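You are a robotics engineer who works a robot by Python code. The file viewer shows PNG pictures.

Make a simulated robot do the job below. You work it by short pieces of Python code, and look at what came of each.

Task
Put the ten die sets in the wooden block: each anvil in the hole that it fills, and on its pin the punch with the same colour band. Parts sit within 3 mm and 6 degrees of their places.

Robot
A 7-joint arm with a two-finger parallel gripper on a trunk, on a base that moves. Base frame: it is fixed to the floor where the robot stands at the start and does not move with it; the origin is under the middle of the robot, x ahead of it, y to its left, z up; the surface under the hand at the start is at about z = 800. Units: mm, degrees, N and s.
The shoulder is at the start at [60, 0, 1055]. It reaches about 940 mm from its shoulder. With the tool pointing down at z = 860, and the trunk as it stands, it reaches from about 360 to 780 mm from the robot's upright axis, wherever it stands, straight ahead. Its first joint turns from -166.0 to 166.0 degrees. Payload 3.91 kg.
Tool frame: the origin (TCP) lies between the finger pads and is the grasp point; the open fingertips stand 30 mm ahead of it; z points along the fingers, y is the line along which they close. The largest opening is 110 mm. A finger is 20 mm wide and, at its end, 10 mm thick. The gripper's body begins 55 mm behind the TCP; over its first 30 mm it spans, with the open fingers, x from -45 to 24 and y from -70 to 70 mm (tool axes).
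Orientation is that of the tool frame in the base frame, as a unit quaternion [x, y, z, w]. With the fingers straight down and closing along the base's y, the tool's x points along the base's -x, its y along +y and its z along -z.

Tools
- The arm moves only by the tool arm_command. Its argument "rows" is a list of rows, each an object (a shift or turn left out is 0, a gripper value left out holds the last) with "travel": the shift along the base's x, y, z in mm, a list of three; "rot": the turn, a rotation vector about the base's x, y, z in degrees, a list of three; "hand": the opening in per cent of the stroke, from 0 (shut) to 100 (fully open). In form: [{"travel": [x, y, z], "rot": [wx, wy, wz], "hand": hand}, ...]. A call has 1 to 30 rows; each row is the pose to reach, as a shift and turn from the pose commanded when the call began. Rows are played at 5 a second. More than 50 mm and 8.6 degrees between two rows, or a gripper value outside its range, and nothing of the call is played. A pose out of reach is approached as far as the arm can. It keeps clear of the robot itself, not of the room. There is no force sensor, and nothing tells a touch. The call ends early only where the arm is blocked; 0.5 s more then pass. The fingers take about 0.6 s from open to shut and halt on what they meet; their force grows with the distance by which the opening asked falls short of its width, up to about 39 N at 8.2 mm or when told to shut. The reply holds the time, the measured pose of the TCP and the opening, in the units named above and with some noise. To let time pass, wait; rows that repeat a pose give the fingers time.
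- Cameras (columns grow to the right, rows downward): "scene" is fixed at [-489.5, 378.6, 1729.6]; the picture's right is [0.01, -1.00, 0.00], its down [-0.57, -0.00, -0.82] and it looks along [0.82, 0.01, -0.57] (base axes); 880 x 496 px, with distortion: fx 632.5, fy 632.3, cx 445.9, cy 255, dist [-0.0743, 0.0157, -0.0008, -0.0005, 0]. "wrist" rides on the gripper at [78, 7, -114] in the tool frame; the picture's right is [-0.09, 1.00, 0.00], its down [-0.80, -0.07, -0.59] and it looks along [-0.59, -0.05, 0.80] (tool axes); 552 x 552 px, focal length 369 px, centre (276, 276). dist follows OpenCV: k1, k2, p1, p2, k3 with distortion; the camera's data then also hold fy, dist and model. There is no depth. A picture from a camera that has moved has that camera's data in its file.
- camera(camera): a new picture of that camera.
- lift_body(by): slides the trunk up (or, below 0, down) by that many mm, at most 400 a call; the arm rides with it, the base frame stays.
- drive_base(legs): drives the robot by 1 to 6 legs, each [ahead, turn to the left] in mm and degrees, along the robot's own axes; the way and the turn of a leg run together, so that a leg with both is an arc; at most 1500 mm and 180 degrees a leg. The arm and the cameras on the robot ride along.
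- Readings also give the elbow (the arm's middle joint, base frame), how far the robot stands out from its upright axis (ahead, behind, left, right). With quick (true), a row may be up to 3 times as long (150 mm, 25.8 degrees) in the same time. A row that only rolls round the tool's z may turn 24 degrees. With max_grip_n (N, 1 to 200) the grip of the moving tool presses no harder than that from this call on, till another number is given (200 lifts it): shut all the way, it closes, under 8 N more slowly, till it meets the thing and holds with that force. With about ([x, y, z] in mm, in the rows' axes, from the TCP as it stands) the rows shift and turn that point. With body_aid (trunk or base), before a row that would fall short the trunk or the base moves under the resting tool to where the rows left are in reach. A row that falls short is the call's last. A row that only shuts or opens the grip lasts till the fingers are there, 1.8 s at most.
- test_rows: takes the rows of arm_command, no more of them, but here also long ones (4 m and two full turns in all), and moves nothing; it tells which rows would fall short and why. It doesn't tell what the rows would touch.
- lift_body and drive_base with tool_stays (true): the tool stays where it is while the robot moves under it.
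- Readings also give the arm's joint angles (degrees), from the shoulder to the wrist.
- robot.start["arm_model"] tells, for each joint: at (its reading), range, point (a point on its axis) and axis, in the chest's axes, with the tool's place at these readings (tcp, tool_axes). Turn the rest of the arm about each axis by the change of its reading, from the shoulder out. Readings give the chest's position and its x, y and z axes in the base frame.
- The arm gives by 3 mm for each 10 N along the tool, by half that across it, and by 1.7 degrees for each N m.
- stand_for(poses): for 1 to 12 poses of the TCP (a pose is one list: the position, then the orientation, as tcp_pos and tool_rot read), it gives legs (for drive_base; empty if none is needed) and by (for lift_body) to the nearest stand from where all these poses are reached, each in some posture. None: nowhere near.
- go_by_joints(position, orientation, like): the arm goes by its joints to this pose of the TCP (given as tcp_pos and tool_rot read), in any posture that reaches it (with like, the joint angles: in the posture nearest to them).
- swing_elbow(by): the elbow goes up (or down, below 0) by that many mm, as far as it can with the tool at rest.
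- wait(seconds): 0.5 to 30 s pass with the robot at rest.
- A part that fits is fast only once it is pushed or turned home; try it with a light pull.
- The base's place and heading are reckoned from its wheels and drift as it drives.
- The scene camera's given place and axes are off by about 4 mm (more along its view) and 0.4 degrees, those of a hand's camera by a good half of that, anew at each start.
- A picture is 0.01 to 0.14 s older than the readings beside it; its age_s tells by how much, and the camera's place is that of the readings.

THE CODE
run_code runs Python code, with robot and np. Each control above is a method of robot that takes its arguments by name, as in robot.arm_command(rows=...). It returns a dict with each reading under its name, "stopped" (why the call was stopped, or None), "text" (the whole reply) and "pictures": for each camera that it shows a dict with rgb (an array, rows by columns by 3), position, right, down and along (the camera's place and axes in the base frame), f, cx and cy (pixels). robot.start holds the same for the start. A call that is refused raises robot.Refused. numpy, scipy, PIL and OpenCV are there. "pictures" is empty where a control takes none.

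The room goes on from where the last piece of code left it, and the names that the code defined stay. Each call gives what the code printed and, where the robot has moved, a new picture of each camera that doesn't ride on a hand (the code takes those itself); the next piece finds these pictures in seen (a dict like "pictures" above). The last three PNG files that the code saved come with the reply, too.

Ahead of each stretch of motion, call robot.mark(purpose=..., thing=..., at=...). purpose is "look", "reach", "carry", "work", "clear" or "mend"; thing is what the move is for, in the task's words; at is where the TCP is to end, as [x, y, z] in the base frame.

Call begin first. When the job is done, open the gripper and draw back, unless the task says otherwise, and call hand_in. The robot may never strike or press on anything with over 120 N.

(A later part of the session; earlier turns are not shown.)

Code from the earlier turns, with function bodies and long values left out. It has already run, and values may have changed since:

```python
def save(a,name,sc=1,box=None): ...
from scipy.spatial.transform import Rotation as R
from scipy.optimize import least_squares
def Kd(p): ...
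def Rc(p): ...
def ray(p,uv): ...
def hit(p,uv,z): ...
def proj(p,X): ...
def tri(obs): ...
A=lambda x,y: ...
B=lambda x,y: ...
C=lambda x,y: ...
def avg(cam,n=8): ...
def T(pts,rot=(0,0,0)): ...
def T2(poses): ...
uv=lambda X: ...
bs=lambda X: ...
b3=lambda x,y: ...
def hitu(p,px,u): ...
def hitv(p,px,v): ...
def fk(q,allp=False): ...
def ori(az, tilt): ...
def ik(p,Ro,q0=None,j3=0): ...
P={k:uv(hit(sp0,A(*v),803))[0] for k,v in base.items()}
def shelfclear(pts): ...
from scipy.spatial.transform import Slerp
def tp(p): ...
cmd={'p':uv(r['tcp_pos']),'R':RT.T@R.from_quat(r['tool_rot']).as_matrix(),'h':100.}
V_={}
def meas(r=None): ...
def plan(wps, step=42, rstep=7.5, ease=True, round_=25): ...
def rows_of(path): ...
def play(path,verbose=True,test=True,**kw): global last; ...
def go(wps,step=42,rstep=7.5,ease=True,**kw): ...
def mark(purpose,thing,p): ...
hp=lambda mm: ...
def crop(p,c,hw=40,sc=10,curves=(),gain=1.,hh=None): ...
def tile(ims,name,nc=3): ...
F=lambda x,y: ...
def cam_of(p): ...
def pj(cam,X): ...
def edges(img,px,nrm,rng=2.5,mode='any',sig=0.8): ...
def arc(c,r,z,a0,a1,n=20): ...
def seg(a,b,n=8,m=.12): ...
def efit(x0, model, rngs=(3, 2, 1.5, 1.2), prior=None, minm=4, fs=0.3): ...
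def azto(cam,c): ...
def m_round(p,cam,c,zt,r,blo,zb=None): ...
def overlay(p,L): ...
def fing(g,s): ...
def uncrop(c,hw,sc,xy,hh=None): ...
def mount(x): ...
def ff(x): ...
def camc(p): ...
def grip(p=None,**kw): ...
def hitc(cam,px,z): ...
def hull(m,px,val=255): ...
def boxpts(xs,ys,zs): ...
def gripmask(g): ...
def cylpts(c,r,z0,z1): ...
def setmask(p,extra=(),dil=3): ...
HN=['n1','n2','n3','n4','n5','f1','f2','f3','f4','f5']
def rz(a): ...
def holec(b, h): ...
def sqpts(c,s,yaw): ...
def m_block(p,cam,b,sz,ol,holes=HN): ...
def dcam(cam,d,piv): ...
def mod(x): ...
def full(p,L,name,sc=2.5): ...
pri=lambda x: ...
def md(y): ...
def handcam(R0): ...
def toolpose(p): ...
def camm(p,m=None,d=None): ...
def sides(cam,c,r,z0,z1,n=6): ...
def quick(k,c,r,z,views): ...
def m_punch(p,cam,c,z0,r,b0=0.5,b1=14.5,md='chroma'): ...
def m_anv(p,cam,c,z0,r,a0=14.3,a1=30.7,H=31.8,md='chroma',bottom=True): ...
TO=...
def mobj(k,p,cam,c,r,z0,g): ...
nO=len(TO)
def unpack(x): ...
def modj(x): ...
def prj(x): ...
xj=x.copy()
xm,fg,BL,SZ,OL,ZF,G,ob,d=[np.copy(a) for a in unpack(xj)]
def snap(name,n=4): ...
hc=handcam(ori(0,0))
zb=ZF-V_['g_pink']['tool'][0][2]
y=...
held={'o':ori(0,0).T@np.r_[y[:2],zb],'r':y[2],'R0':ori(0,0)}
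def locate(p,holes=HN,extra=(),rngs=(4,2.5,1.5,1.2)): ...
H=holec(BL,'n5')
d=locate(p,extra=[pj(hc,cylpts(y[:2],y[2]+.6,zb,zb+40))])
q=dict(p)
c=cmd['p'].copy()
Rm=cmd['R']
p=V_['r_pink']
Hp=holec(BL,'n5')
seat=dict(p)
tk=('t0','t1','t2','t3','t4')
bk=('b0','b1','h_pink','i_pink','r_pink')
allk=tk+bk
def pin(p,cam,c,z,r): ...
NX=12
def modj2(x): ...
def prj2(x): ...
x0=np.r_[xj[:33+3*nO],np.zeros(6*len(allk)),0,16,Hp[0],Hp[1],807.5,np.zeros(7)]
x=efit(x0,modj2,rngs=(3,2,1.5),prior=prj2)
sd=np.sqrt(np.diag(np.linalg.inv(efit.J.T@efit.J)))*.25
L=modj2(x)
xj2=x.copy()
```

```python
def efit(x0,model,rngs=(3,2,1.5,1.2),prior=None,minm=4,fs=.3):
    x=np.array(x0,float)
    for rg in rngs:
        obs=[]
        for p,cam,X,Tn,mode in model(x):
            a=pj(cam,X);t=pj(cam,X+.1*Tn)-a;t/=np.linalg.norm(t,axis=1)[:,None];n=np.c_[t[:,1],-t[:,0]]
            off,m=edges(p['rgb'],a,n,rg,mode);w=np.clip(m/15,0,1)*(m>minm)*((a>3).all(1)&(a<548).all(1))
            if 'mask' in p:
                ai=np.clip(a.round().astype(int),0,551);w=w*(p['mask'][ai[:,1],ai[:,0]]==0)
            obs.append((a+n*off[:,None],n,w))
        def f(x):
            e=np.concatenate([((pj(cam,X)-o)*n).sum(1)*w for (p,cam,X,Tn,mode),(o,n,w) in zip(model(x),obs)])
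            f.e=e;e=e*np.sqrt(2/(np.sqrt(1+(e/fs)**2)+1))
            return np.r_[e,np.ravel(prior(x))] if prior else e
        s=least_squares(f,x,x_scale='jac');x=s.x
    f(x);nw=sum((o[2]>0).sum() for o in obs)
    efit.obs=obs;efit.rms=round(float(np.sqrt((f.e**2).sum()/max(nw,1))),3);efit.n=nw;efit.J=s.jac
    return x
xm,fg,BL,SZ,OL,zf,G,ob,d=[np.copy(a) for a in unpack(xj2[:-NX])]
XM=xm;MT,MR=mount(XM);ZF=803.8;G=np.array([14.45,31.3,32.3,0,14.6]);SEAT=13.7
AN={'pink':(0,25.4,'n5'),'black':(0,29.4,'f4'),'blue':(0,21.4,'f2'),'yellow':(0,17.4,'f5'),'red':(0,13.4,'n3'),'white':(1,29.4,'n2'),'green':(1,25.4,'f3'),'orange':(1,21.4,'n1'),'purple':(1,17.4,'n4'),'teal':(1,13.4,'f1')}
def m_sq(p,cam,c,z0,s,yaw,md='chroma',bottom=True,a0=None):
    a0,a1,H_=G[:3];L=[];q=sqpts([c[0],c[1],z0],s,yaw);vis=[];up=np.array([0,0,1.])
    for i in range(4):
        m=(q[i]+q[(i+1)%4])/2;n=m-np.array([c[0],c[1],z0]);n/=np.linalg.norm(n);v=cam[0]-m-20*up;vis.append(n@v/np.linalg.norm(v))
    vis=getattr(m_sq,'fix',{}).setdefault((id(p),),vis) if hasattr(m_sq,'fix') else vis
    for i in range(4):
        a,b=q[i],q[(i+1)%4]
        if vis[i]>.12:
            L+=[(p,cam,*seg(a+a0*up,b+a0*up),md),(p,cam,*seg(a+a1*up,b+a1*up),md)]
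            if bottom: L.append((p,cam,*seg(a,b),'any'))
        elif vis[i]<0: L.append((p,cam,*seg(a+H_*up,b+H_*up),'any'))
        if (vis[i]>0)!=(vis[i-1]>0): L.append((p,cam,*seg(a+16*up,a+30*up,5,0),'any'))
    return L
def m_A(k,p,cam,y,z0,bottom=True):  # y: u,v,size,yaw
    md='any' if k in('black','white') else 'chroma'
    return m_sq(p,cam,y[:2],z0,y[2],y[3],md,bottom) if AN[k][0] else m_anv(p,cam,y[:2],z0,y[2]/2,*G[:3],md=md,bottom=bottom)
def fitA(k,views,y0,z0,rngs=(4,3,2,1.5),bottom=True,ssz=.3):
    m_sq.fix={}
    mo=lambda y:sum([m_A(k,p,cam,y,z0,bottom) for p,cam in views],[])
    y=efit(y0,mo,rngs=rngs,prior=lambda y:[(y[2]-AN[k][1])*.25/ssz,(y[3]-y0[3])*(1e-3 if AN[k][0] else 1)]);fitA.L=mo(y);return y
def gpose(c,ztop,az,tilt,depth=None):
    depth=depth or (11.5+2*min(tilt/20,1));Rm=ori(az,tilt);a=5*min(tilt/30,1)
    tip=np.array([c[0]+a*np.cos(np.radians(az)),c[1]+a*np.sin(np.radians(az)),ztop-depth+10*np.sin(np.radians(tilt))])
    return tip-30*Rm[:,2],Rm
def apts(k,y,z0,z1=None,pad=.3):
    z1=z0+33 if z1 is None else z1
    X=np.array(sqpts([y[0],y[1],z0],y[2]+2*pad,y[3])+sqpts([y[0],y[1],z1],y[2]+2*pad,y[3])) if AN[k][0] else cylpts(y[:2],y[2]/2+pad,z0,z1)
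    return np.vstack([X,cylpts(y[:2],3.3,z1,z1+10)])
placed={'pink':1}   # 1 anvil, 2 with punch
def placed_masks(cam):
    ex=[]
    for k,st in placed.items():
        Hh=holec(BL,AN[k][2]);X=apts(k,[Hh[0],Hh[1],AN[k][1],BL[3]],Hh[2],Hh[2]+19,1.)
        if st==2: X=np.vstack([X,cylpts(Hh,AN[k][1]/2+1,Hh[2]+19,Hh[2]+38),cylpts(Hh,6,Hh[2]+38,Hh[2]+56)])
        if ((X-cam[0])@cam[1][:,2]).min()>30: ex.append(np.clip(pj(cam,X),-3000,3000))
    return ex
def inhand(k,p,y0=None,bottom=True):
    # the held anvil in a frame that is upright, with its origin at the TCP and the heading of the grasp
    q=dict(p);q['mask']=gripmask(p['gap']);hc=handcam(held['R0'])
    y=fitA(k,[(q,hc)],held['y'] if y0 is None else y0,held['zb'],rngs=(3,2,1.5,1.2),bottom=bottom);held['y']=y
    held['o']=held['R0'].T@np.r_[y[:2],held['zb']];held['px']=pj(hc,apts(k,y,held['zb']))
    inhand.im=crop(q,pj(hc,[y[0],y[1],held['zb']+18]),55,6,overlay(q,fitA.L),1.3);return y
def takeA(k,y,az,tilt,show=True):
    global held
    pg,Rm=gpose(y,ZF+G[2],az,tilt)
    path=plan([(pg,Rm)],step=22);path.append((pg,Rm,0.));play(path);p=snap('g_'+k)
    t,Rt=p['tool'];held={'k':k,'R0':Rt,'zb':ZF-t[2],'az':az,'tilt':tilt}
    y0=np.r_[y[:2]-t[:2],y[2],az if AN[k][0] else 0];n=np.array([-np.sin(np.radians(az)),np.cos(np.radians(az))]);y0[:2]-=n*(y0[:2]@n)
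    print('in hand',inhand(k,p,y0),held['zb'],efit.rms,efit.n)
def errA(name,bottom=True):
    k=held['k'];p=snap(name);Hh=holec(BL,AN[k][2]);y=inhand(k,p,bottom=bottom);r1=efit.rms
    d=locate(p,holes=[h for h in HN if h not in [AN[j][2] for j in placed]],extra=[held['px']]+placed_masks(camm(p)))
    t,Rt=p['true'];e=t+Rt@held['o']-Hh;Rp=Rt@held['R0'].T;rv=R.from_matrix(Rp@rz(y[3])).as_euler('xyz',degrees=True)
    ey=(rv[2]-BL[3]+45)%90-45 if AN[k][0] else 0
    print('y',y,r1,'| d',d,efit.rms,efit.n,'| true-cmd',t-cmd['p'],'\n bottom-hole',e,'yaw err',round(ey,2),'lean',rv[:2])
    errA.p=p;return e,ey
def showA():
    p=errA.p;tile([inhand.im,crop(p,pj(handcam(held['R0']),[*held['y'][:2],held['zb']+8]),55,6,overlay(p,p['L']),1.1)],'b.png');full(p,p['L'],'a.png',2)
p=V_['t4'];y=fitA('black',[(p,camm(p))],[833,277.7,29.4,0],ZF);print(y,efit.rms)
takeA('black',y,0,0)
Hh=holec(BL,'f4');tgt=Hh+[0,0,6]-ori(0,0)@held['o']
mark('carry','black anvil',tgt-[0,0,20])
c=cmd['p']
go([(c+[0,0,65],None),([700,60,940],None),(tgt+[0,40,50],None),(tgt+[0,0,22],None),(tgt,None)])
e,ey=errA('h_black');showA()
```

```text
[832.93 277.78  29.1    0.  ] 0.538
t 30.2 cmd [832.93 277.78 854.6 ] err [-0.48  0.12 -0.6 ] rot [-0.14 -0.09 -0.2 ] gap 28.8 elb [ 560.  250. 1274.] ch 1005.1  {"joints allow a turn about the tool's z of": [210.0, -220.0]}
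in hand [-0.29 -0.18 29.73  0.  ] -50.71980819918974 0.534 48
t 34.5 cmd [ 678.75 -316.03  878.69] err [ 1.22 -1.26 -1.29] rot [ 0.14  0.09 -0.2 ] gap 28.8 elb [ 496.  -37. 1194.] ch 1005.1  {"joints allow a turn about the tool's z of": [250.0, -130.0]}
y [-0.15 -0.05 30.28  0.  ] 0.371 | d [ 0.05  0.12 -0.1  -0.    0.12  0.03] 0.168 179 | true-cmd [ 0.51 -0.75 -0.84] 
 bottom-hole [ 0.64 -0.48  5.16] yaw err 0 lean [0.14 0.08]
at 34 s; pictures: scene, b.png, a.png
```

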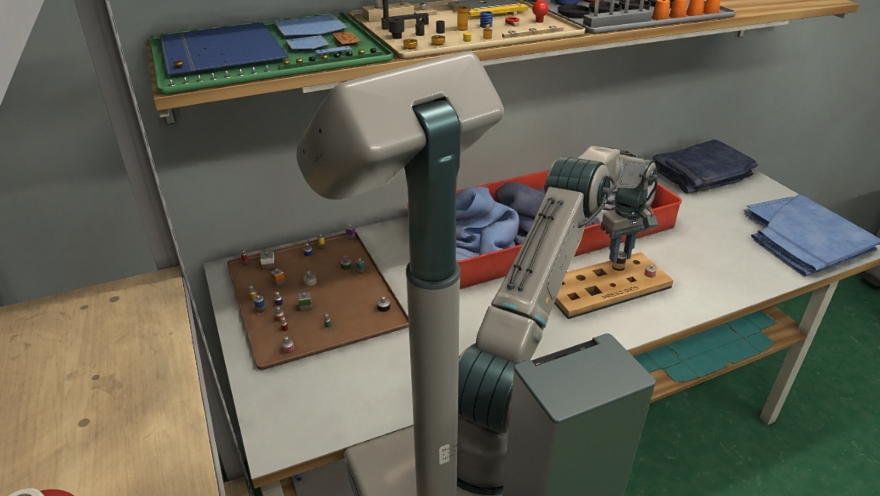

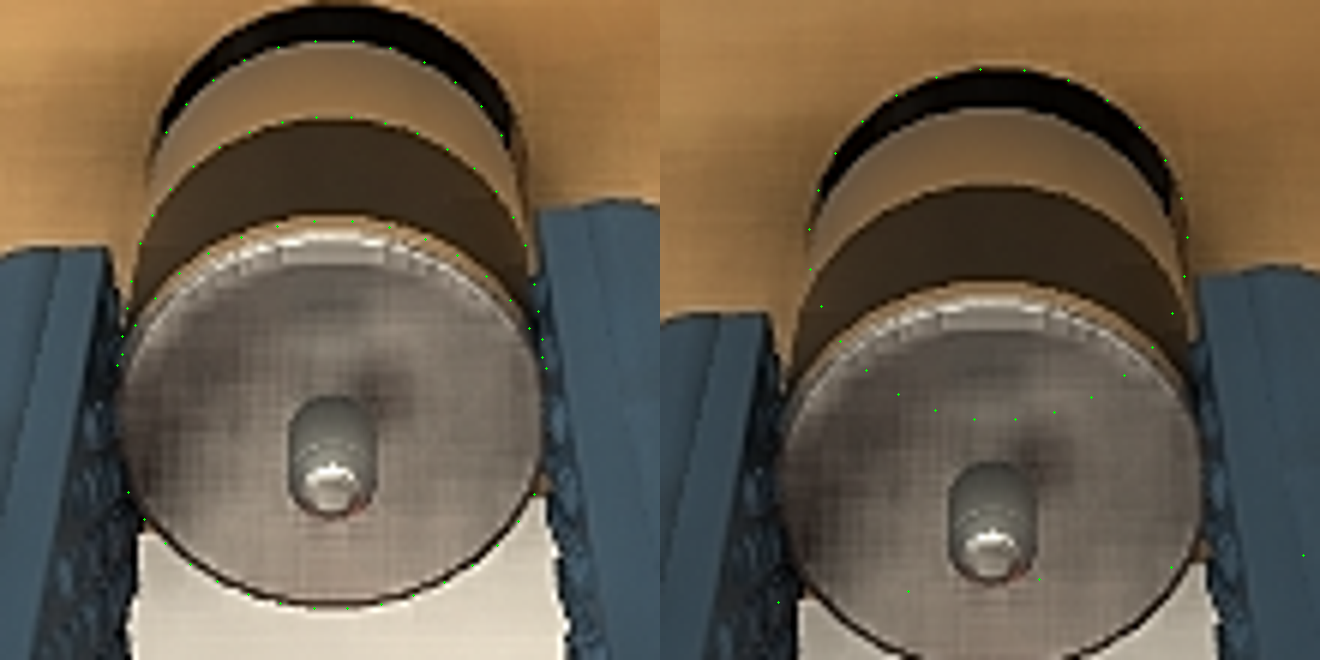

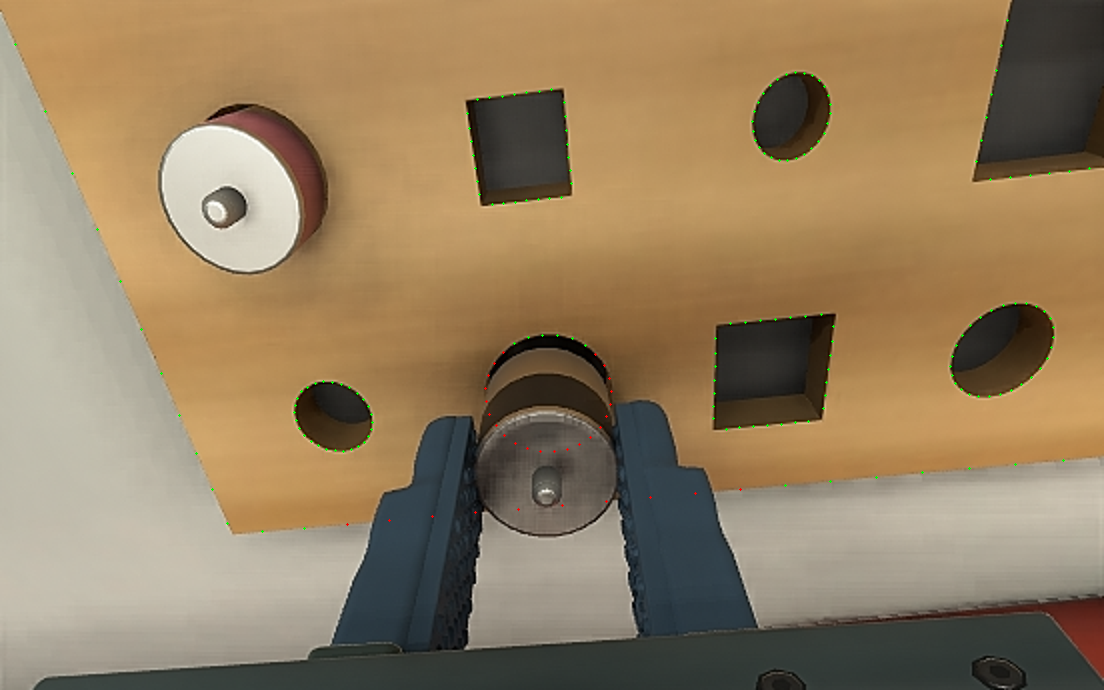

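```python
def camt(p): return (p['true'][0]+p['true'][1]@MT,p['true'][1]@MR)
p=V_['r_pink'];locate(p,holes=[h for h in HN if h!='n5'],extra=placed_masks(camm(p)))
vs=[]
for k in('r_pink','h_black'):
    q=dict(V_[k]);q['mask']=gripmask(q['gap']);vs.append((q,camt(q)))
Hp=holec(BL,'n5')
def mo(y):
    L=[]
    for q,cam in vs: L+=[(q,cam,*arc(y[:2],y[3],y[2],0,350,36),'any')]
    return L
y=efit([Hp[0],Hp[1],841,12.3],mo);print(y-np.r_[Hp,0],efit.rms);yy=y.copy()
tile([crop(q,pj(cam,[y[0],y[1],836]),50,7,overlay(q,mo(y))+[(pj(cam,arc(y[:2],3,y[2],0,340,18)[0]),(255,0,0)),(pj(cam,arc(y[:2],1.6,y[2]+10,0,340,12)[0]),(0,0,255)),(pj(cam,arc(Hp,13.53,Hp[2],0,350,36)[0]),(255,255,0))],1.05) for q,cam in vs],'a.png')
```

```text
[ 0.71 -0.3  17.64 12.58] 0.202
at 34 s; pictures: a.png
```

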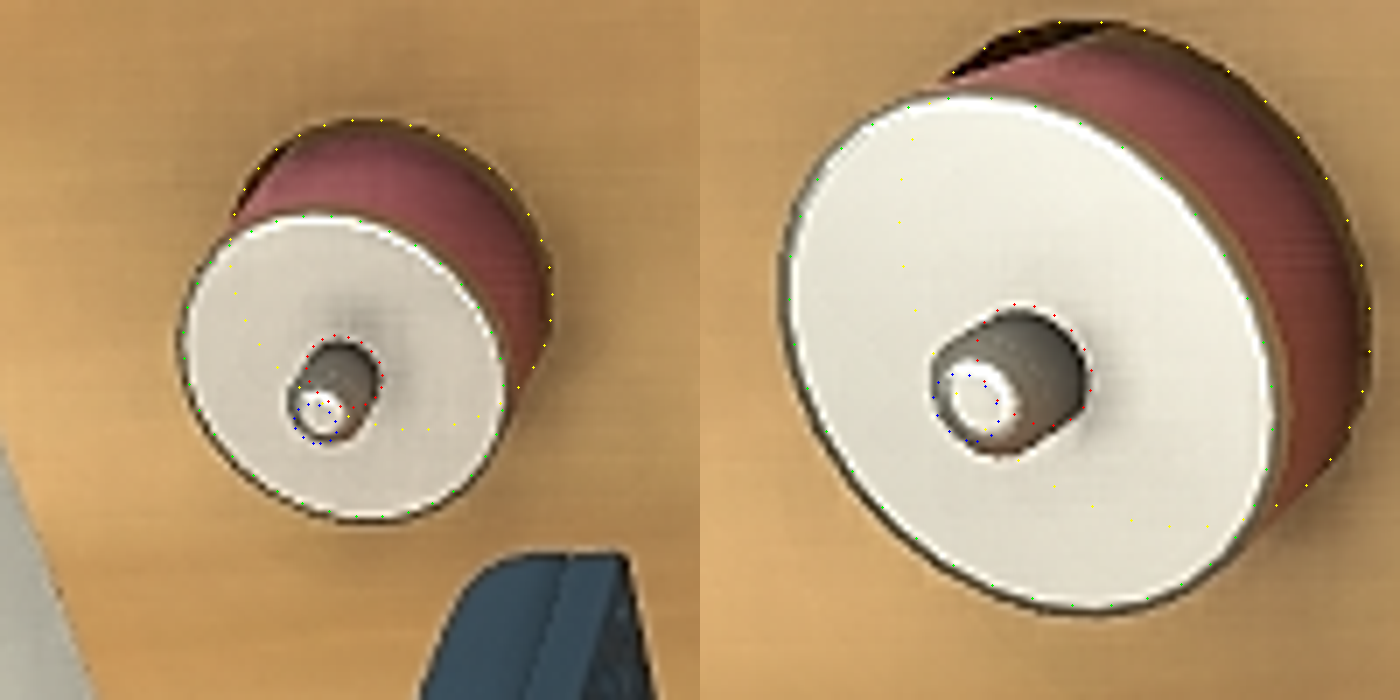

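```python
G=np.array([14.4,30.9,32.0,0,14.6]);held['zb']-=.7;ZF=803.1;SEAT=14.4;HT=32.4
AN={k:(v[0],round(v[1]+.6),v[2]) for k,v in AN.items()}
e,ey=errA('h_black')
def enter(e,ey=0,depth=4.):
    Rn=rz(-ey)@cmd['R'];o=held['o'];c=cmd['p']+cmd['R']@o-Rn@o-np.r_[e[:2],0];h=e[2]
    play([(c-[0,0,max(h-3.2,0)],Rn,0),(c-[0,0,max(h-.3,0)],Rn,0),(c-[0,0,h+depth],Rn,0)])
enter(e,ey);e,ey=errA('i_black',bottom=False);showA()
```

```text
y [ 0.37 -0.1  30.62  0.  ] 0.225 | d [ 0.05  0.12 -0.1  -0.    0.12  0.03] 0.168 179 | true-cmd [ 0.51 -0.75 -0.84] 
 bottom-hole [ 1.16 -0.53  4.46] yaw err 0 lean [0.14 0.08]
t 35.4 cmd [ 677.59 -315.51  870.23] err [ 1.61 -0.8  -1.03] rot [ 0.14  0.09 -0.2 ] gap 28.8 elb [ 497.  -36. 1193.] ch 1005.1  {"joints allow a turn about the tool's z of": [250.0, -130.0]}
y [ 0.39 -0.1  30.65  0.  ] 0.264 | d [ 0.02  0.36 -0.34 -0.05 -0.04 -0.01] 0.178 170 | true-cmd [ 0.69 -0.27 -0.59] 
 bottom-hole [ 0.24  0.46 -3.75] yaw err 0 lean [0.12 0.02]
at 35 s; pictures: scene, b.png, a.png
```

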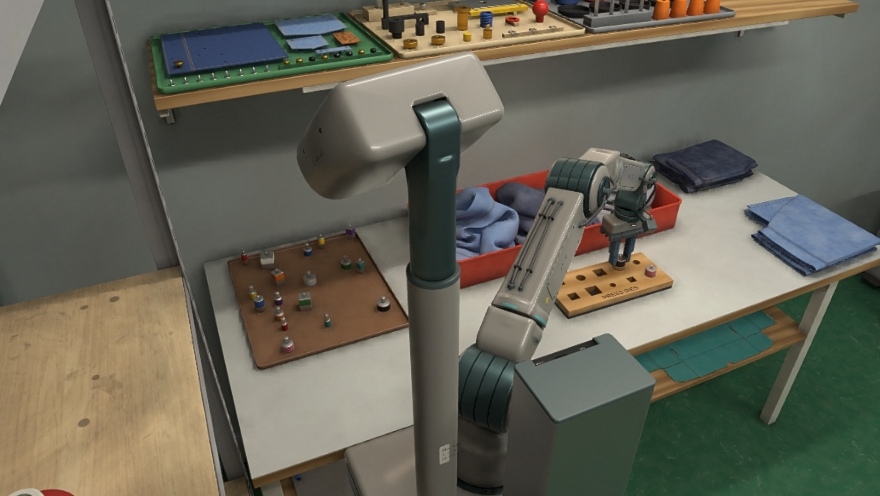

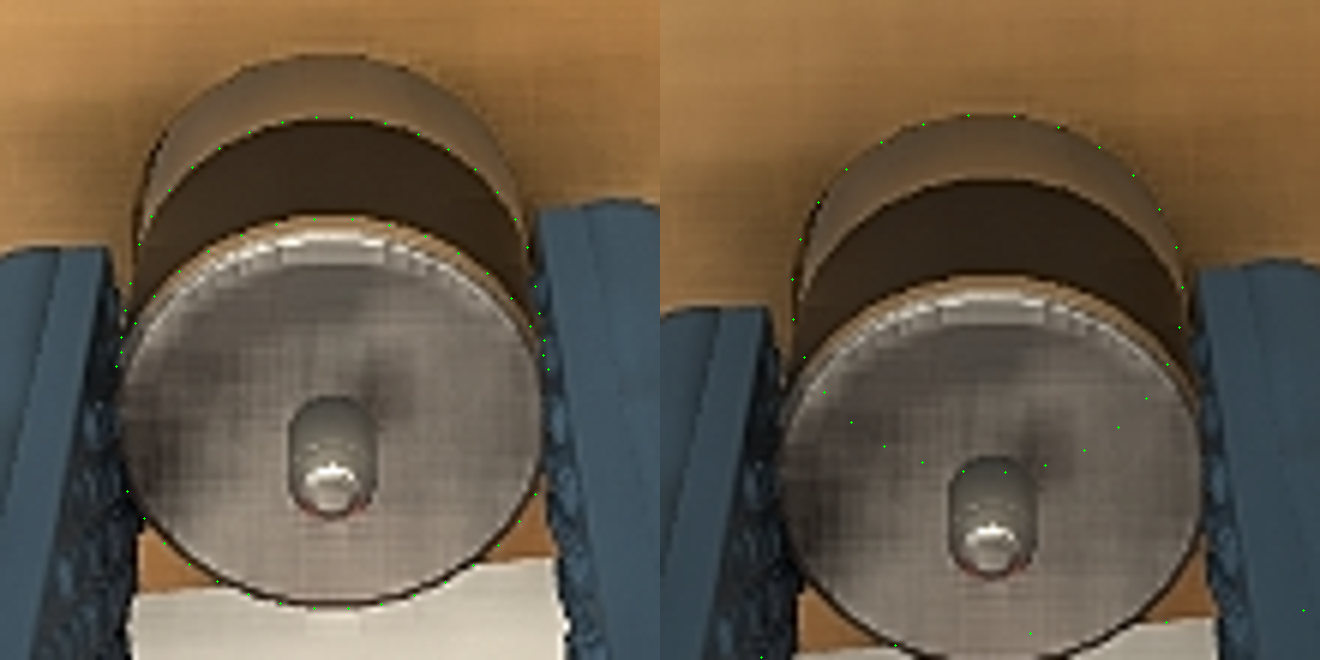

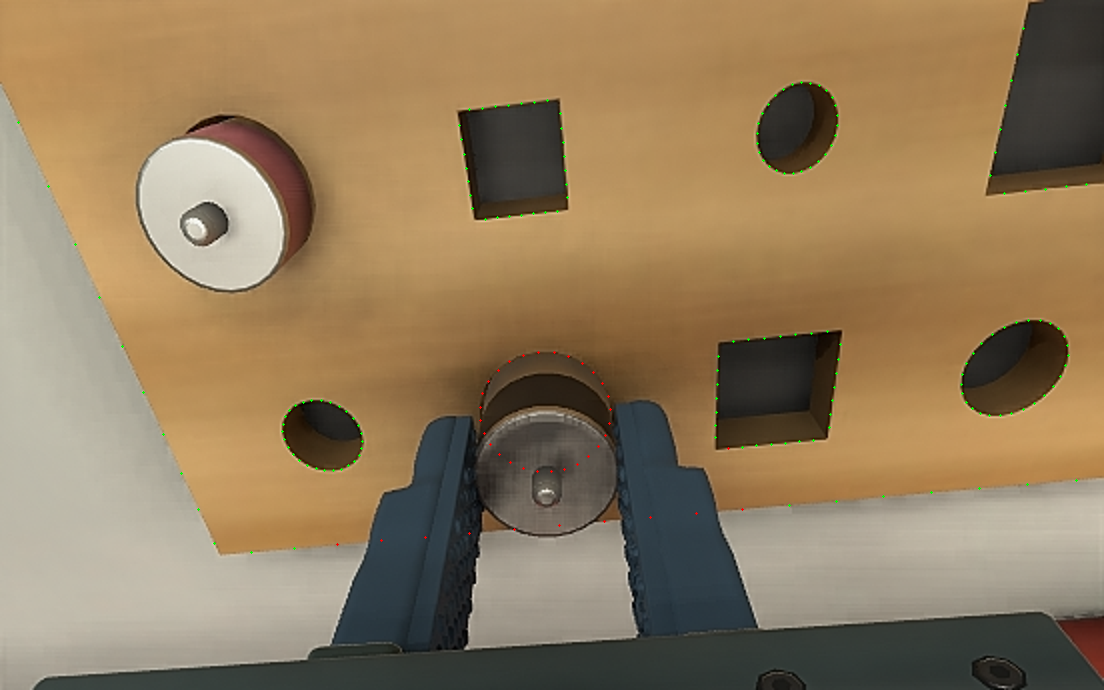

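```python
def seatA(e,press=2.):
    c=cmd['p']-np.r_[e[:2]*.6,0];dz=SEAT+e[2]+press
    play([(c-[0,0,dz*f],cmd['R'],0) for f in(.45,.82,1)])
seatA(e);e,ey=errA('s_black',bottom=False)
# scene -> odometry frame
src=np.array([P[k][:2] for k in TO]);dst=ob[:,:2]
def sim(x,s): return (s-[850,380])@rz(x[2])[:2,:2].T*x[3]+[850,380]+x[:2]
s=least_squares(lambda x:np.r_[(sim(x,src)-dst).ravel(),(x[3]-1)*200],[0,0,0,1]);print(s.x,s.fun)
PO={k:sim(s.x,P[k][:2]) for k in P}
for k,o in zip(TO,ob): PO[k]=o[:2].copy()
print({k:v.round(0) for k,v in PO.items()})
p=V_['t0'];c=hitc(camm(p),[uncrop((400,237.5),80,8,xy,82) for xy in[(362,1016),(528,1022),(486,1152),(322,1142)]],835.5);print(c,c.mean(0))
yaw=np.degrees(np.arctan2(*(c[3]+c[2]-c[0]-c[1])[1::-1]));print(yaw)
YA={}
YA['green']=fitA('green',[(V_[k],camm(V_[k])) for k in('t0','t4')],[*c.mean(0)[:2],26,yaw],ZF);print(YA['green'],efit.rms);ims=[crop(V_[k],pj(camm(V_[k]),[*YA['green'][:2],815]),40,6,overlay(V_[k],fitA.L),1.5) for k in('t0','t4')]
p=V_['t4'];c=hitc(camm(p),[F(676,733),F(634,757),F(706,760)],ZF+14.4);print(c)
yaw=np.degrees(np.arctan2(*(c[2]-c[0])[1::-1]))
YA['teal']=fitA('teal',[(p,camm(p))],[*((c[1]+c[2])/2)[:2],14,yaw],ZF);print(YA['teal'],efit.rms);ims.append(crop(p,pj(camm(p),[*YA['teal'][:2],815]),40,6,overlay(p,fitA.L),1.5))
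p=V_['t1'];YA['blue']=fitA('blue',[(p,camm(p))],[*PO['Ablue'],22,0],ZF,rngs=(6,4,2));print(YA['blue'],efit.rms);ims.append(crop(p,pj(camm(p),[*YA['blue'][:2],815]),40,6,overlay(p,fitA.L),1.5))
tile(ims,'a.png',2)
```

```text
t 36.3 cmd [ 677.45 -315.78  857.58] err [ 1.51 -1.07  0.22] rot [ 0.   0.  -0.2] gap 28.8 elb [ 502.  -36. 1189.] ch 1005.2  {"joints allow a turn about the tool's z of": [250.0, -140.0]}
y [-0.1  -0.08 30.02  0.  ] 0.258 | d [ 0.4   1.12  0.44  0.07  0.09 -0.03] 0.156 167 | true-cmd [1.01 0.04 0.6 ] 
 bottom-hole [ -0.01   0.46 -15.21] yaw err 0 lean [ 0.05 -0.05]
[-16.67  15.47   0.78   1.  ] [ 1.44  0.08  1.74  0.07 -3.2   0.51  0.41 -0.4  -1.98 -0.3   1.21 -0.25  0.39  0.28 -0.38]
{'Ared': array([1064.,  524.]), 'Awhite': array([1033.,  472.]), 'Aorange': array([953., 458.]), 'Ayellow': array([1068.,  328.]), 'Apurple': array([1083.,  245.]), 'Ateal': array([923., 263.]), 'Ablack': array([833., 278.]), 'Apink': array([709., 277.]), 'Agreen': array([837., 419.]), 'Ablue': array([868., 517.]), 'Pblue': array([1046.,  367.]), 'Pgreen': array([955., 291.]), 'Pwhite': array([924., 388.]), 'Pyellow': array([920., 525.]), 'Ppurple': array([876., 474.]), 'Porange': array([819., 482.]), 'Pred': array([780., 478.]), 'Ppink': array([715., 483.]), 'Pteal': array([756., 386.]), 'Pblack': array([768., 254.])}
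[[824.05 408.63 835.5 ]
 [826.42 433.42 835.5 ]
 [851.56 430.27 835.5 ]
 [848.27 404.88 835.5 ]] [837.58 419.3  835.5 ]
-7.9452352644000905
[836.62 418.87  25.78  -7.84] 0.367
[[910.4  267.76 817.5 ]
 [917.74 255.54 817.5 ]
 [920.62 274.95 817.5 ]]
[919.38 265.49  14.06  31.82] 0.397
[867.35 517.32  21.78   0.  ] 0.213
at 36 s; pictures: scene, a.png
```

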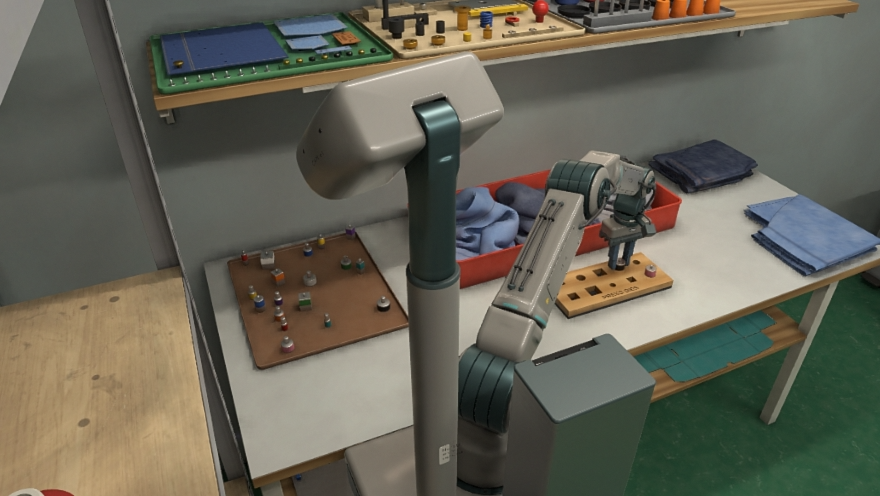

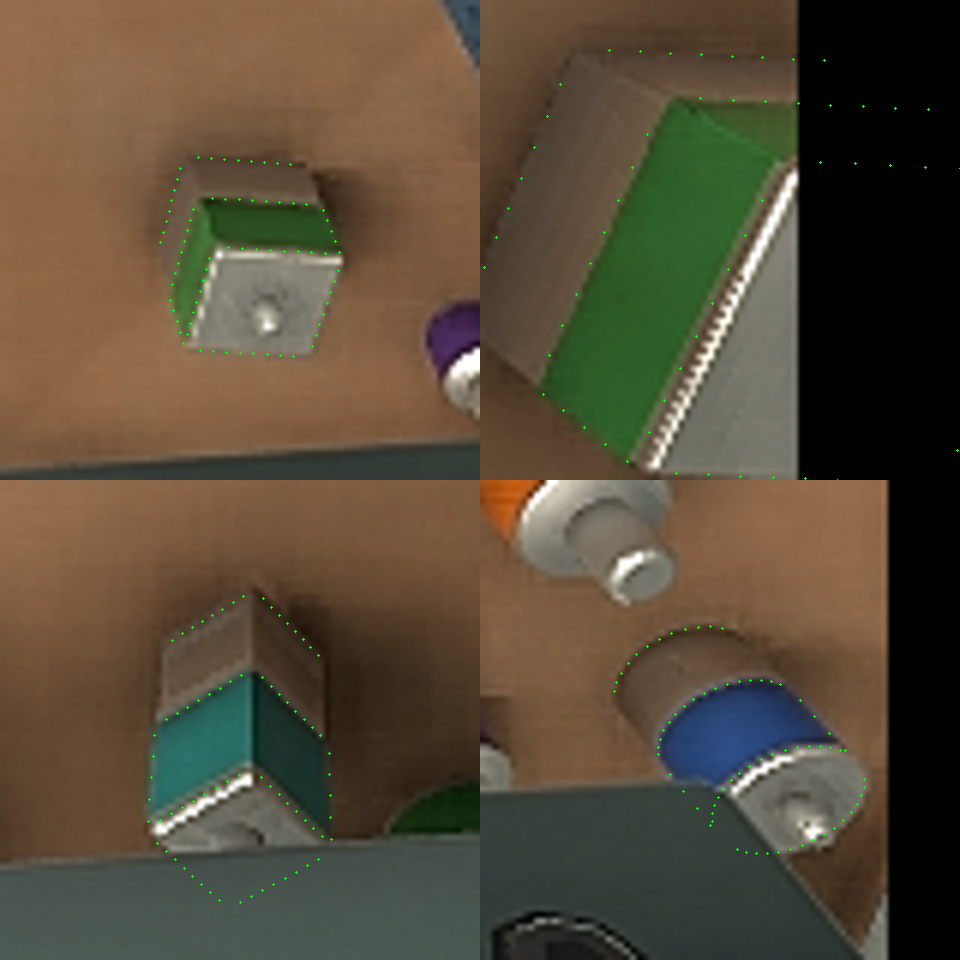

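```python
def plan_from(start,wps,**kw):
    old=dict(cmd);cmd.update(p=start[0],R=start[1],h=start[2])
    try: return plan(wps,**kw)
    finally: cmd.update(old)
def release(thing,size,up=1.,extra=11,rise=45):
    c=cmd['p']+[0,0,up];Rm=cmd['R'];h=hp(size+extra)
    mark('clear',thing,c+[0,0,rise])
    play([(c,Rm,h),(c,Rm,h),(c+[0,0,2],Rm,h),(c+[0,0,16],Rm,h),(c+[0,0,rise],Rm,h)],verbose=False)
def to_tray(thing,pg,Rm,gap,hov=36,via=None,zt=935):
    mark('reach',thing,pg)
    w=[(np.r_[.7*cmd['p'][:2]+.3*np.array([700,60]),zt],None,None)] if cmd['p'][1]<-60 else []
    Rh=Slerp([0,1],R.from_matrix([cmd['R'],Rm]))(.45).as_matrix()
    w+=[([700,70,zt+5],Rh,hp(gap))]+(via or [])+[(pg+[-12,-8,hov+32],Rm,hp(gap)),(pg+[0,0,hov],Rm,hp(gap))]
    go(w)
def to_block(k,az=None,hov=5.5,zt=935,lift=None):
    az=BL[3] if az is None else az
    y=held['y'];Hh=holec(BL,AN[k][2])
    ycur=y[3] if AN[k][0] else held['az']
    Rm=rz(az-ycur)@held['R0'];Rm=rz(az-ycur)@ori(held['az'],held['tilt'])
    tgt=Hh+[0,0,hov]-Rm@held['o'];mark('carry',k+' anvil',tgt-[0,0,20]);c=cmd['p']
    Rh=Slerp([0,1],R.from_matrix([cmd['R'],Rm]))(.6).as_matrix()
    go((lift or [(c+[0,0,30],None),(c+[-6,-4,68],None)])+[([700,70,zt+5],Rh),(tgt+[0,25,58],Rm),(tgt+[0,0,26],Rm),(tgt,Rm)])
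release('black anvil',30);placed['black']=1
y=YA['green'];pg,Rm=gpose(y,ZF+HT,y[3],0)
to_tray('green anvil',pg,Rm,42);p=snap('t5');setmask(p,dil=2)
y=fitA('green',[(p,camm(p))],y,ZF);YA['green']=y;print(y,efit.rms);full(p,fitA.L,'a.png');
```

```text
t 42.3 cmd [836.62 418.87 890.  ] err [ 0.34  1.47 -2.3 ] rot [ 0.    0.   -0.05] gap 40.7 elb [ 548.  321. 1265.] ch 1005.4  {"joints allow a turn about the tool's z of": [180.0, -240.0]}
[837.03 417.38  26.09  -8.45] 0.353
at 42 s; pictures: scene, a.png
```

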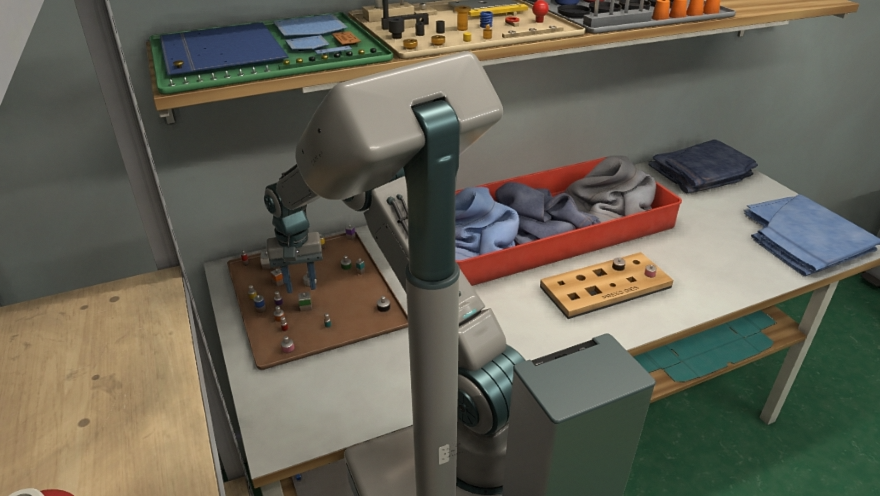

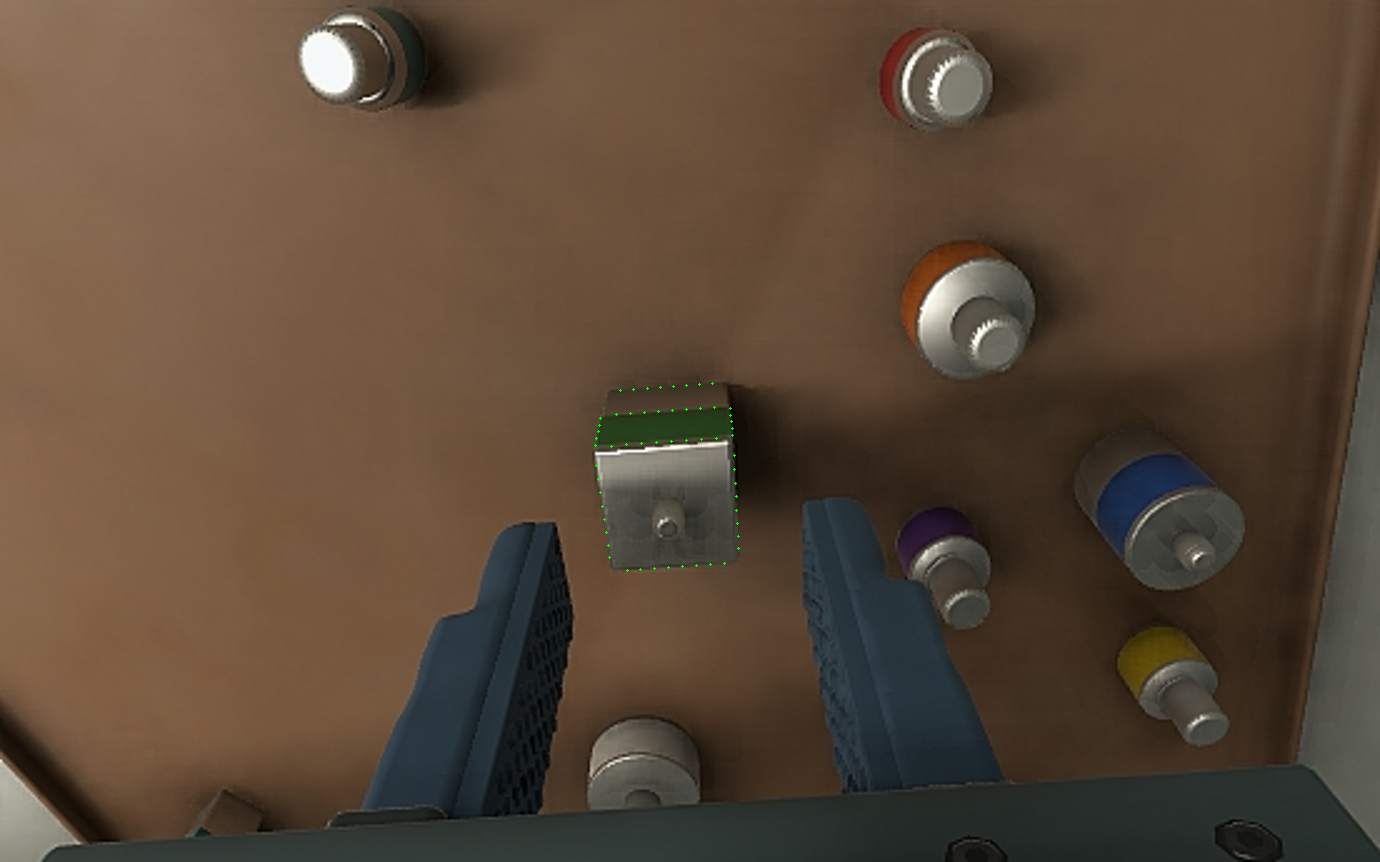

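```python
def takeA(k,y,az,tilt,off=None):
    global held
    pg,Rm=gpose(y,ZF+HT,az,tilt)
    if off is not None: pg=pg-off
    path=plan([(pg,Rm)],step=22);path.append((pg,Rm,0.));play(path);p=snap('g_'+k)
    t,Rt=p['tool'];held={'k':k,'R0':Rt,'zb':ZF+.3-t[2],'az':az,'tilt':tilt}
    y0=np.r_[y[:2]-t[:2],y[2],az if AN[k][0] else 0];n=np.array([-np.sin(np.radians(az)),np.cos(np.radians(az))]);y0[:2]-=n*(y0[:2]@n)
    print('in hand',inhand(k,p,y0),held['zb'],efit.rms,efit.n)
offs=lambda p:p['tool'][0]-p['cmd']['p']
print(offs(p))
takeA('green',y,-8.2,0,offs(p)*.8)
to_block('green');e,ey=errA('h_green');showA()
```

```text
[ 0.4   1.44 -1.82]
t 43.7 cmd [836.71 416.24 855.46] err [ 0.9   0.11 -1.56] rot [-0.06 -0.22 -0.03] gap 25.5 elb [ 560.  320. 1255.] ch 1005.4  {"joints allow a turn about the tool's z of": [180.0, -240.0]}
in hand [-0.76  0.24 26.08 -8.85] -51.05868640356891 0.361 38
t 48.4 cmd [ 678.53 -262.17  878.52] err [ 0.77  0.24 -1.42] rot [ 0.09 -0.13 -0.11] gap 25.5 elb [ 495.   -3. 1240.] ch 1005.4  {"joints allow a turn about the tool's z of": [260.0, -150.0]}
y [-0.8   0.19 26.29 -8.56] 0.483 | d [-0.58  0.42 -0.56  0.03  0.06 -0.05] 0.155 201 | true-cmd [-0.24  0.69 -1.87] 
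 bottom-hole [-0.2   0.77  3.62] yaw err 0.19 lean [ 0.16 -0.02]
at 48 s; pictures: scene, b.png, a.png
```

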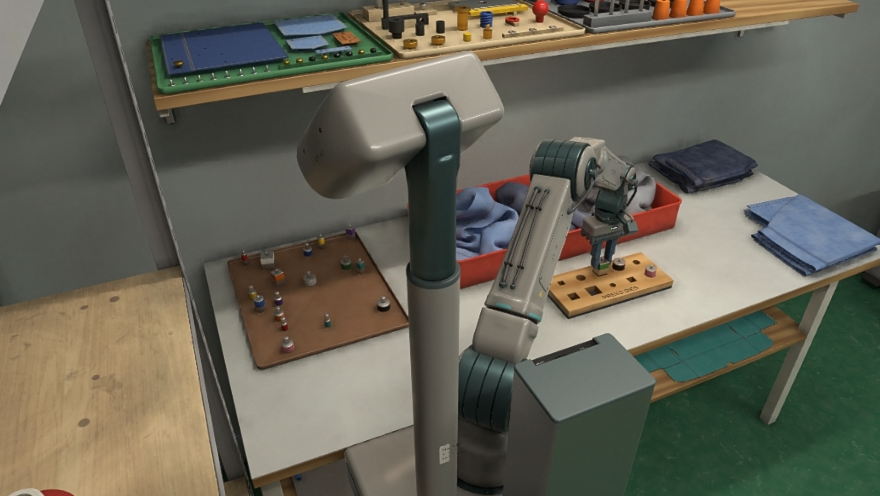

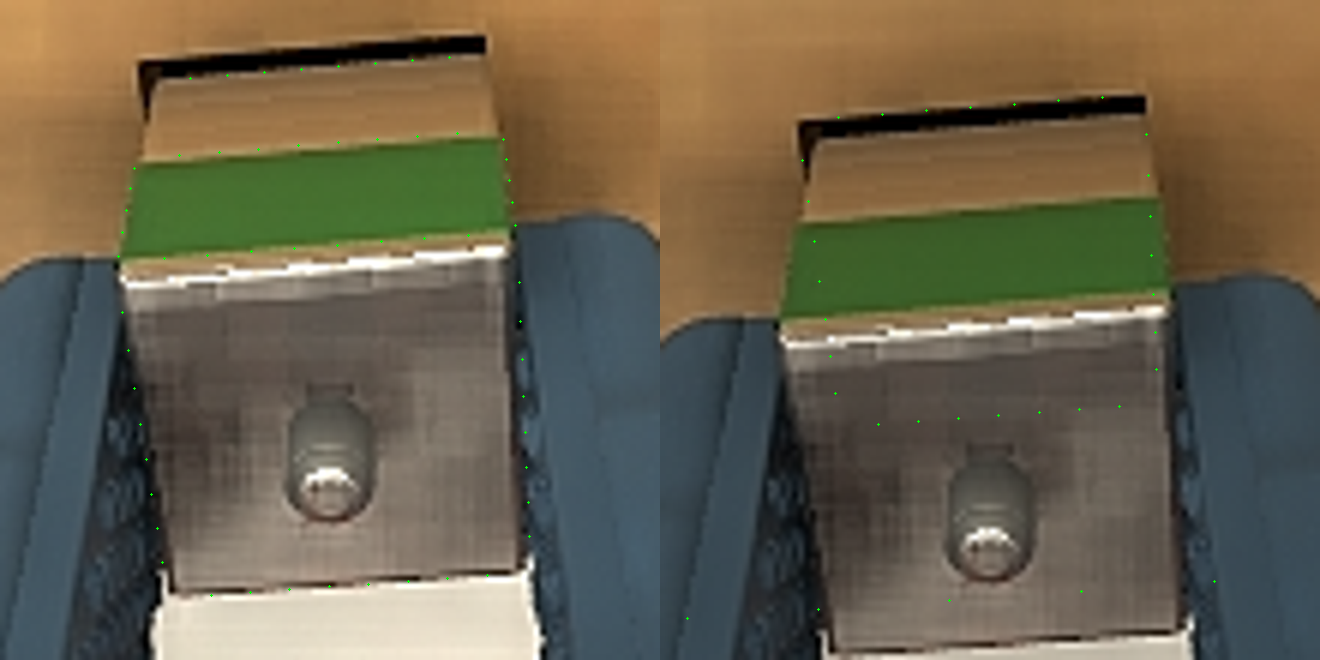

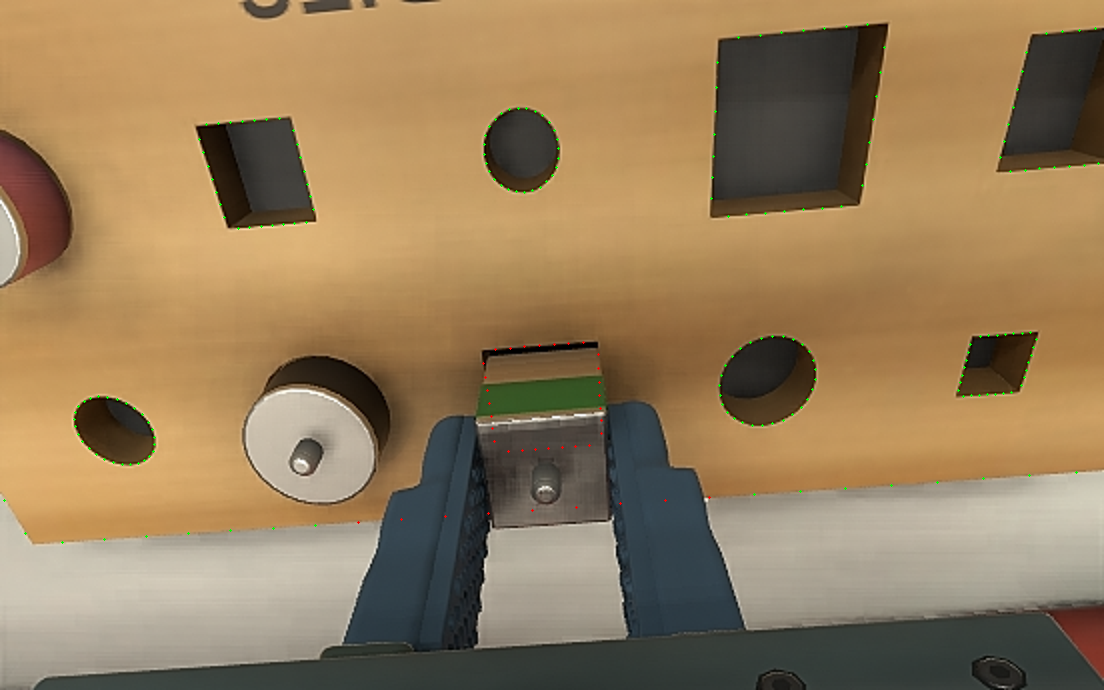

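```python
def insertA(e,ey):
    k=held['k'];z0=cmd['p'][2]-errA.p['true'][0][2]
    enter(e,ey if abs(ey)>.3 else 0);e,ey=errA('i_'+k,bottom=False)
    if e[2]>-2.6: showA();print('NOT IN');return False
    seatA(e);e,ey=errA('s_'+k,bottom=False);showA()
    return e[2]<-13.2
print(insertA(e,ey))
```

```text
t 49.4 cmd [ 678.73 -262.94  870.9 ] err [-0.04 -0.14 -0.3 ] rot [ 0.22 -0.04 -0.33] gap 25.5 elb [ 495.   -4. 1232.] ch 1005.4  {"joints allow a turn about the tool's z of": [260.0, -150.0]}
y [-0.66  0.12 26.05 -8.76] 0.449 | d [-0.16  0.09 -0.57 -0.   -0.01 -0.04] 0.151 198 | true-cmd [-0.25  0.22 -0.56] 
 bottom-hole [ 0.16 -0.48 -2.69] yaw err -0.03 lean [ 0.2  -0.04]
t 50.1 cmd [ 678.64 -262.66  857.19] err [-0.42  0.22  1.61] rot [ 0.09 -0.13 -0.11] gap 25.5 elb [ 501.   -6. 1231.] ch 1005.5  {"joints allow a turn about the tool's z of": [260.0, -150.0]}
y [-1.05  0.14 25.9  -8.67] 0.38 | d [ 0.56  0.09 -0.24 -0.    0.11 -0.01] 0.165 192 | true-cmd [0.42 0.4  0.96] 
 bottom-hole [  0.39  -0.14 -14.87] yaw err 0.08 lean [ 0.1  -0.09]
True
at 50 s; pictures: scene, b.png, a.png
```

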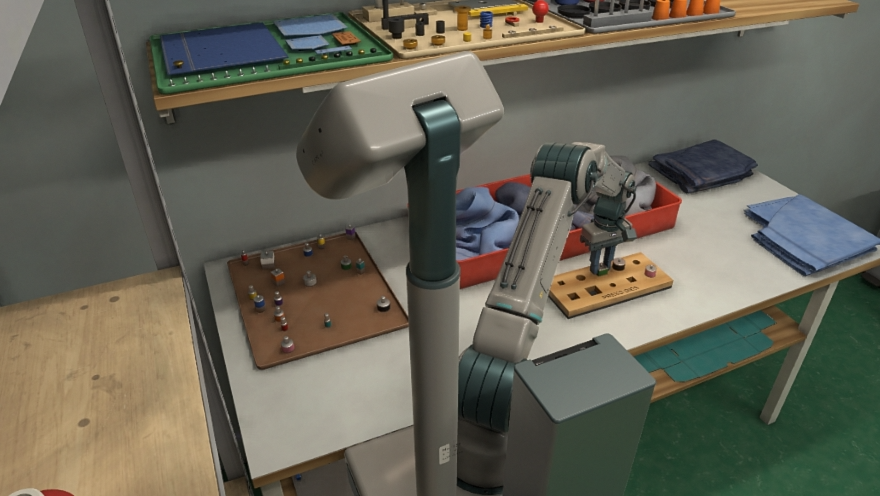

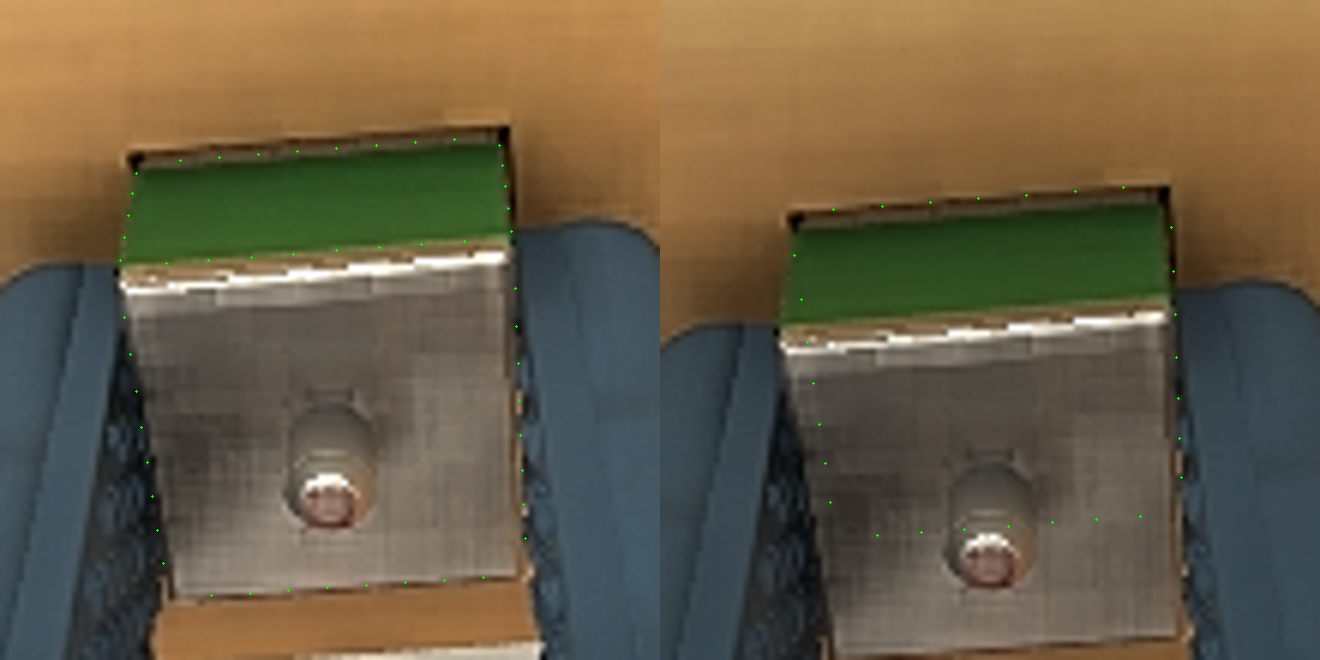

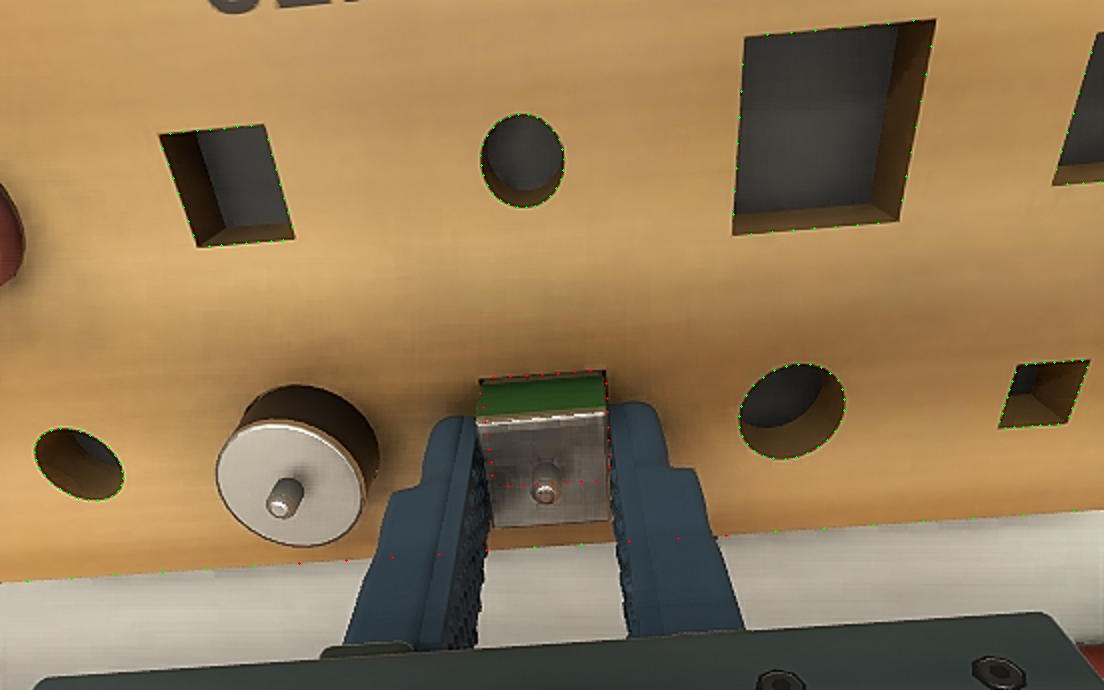

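```python
def insertA(e,ey):
    k=held['k'];tr=errA.p['true'][0]-cmd['p'];e=e.copy();e[:2]-=.4*(tr[:2]-[.3,.1]);e[2]-=.5*(tr[2]+.5)
    enter(e,ey if abs(ey)>.3 else 0);e,ey=errA('i_'+k,bottom=False)
    if e[2]>-2.6: showA();print('NOT IN');return False
    seatA(e);e,ey=errA('s_'+k,bottom=False);showA()
    return e[2]<-13.2
p=V_['t5'];y=fitA('blue',[(p,camm(p))],YA['blue'],ZF);print(y,efit.rms);YA['blue']=y
release('green anvil',26,extra=9);placed['green']=1
pg,Rm=gpose(y,ZF+HT,-12,0)
to_tray('blue anvil',pg,Rm,35);p=snap('t6');setmask(p,dil=2)
y=fitA('blue',[(p,camm(p))],y,ZF);YA['blue']=y;print(y,efit.rms,offs(p));full(p,fitA.L,'a.png');
```

```text
[867.04 516.42  22.56   0.  ] 0.277
t 56.6 cmd [867.04 516.42 890.  ] err [-0.63 -0.82  0.3 ] rot [-0.03 -0.11  0.19] gap 34.5 elb [ 569.  369. 1218.] ch 1005.4  {"joints allow a turn about the tool's z of": [150.0, -240.0]}
[866.97 515.92  22.03   0.  ] 0.431 [-0.36 -0.01  0.92]
at 57 s; pictures: scene, a.png
```

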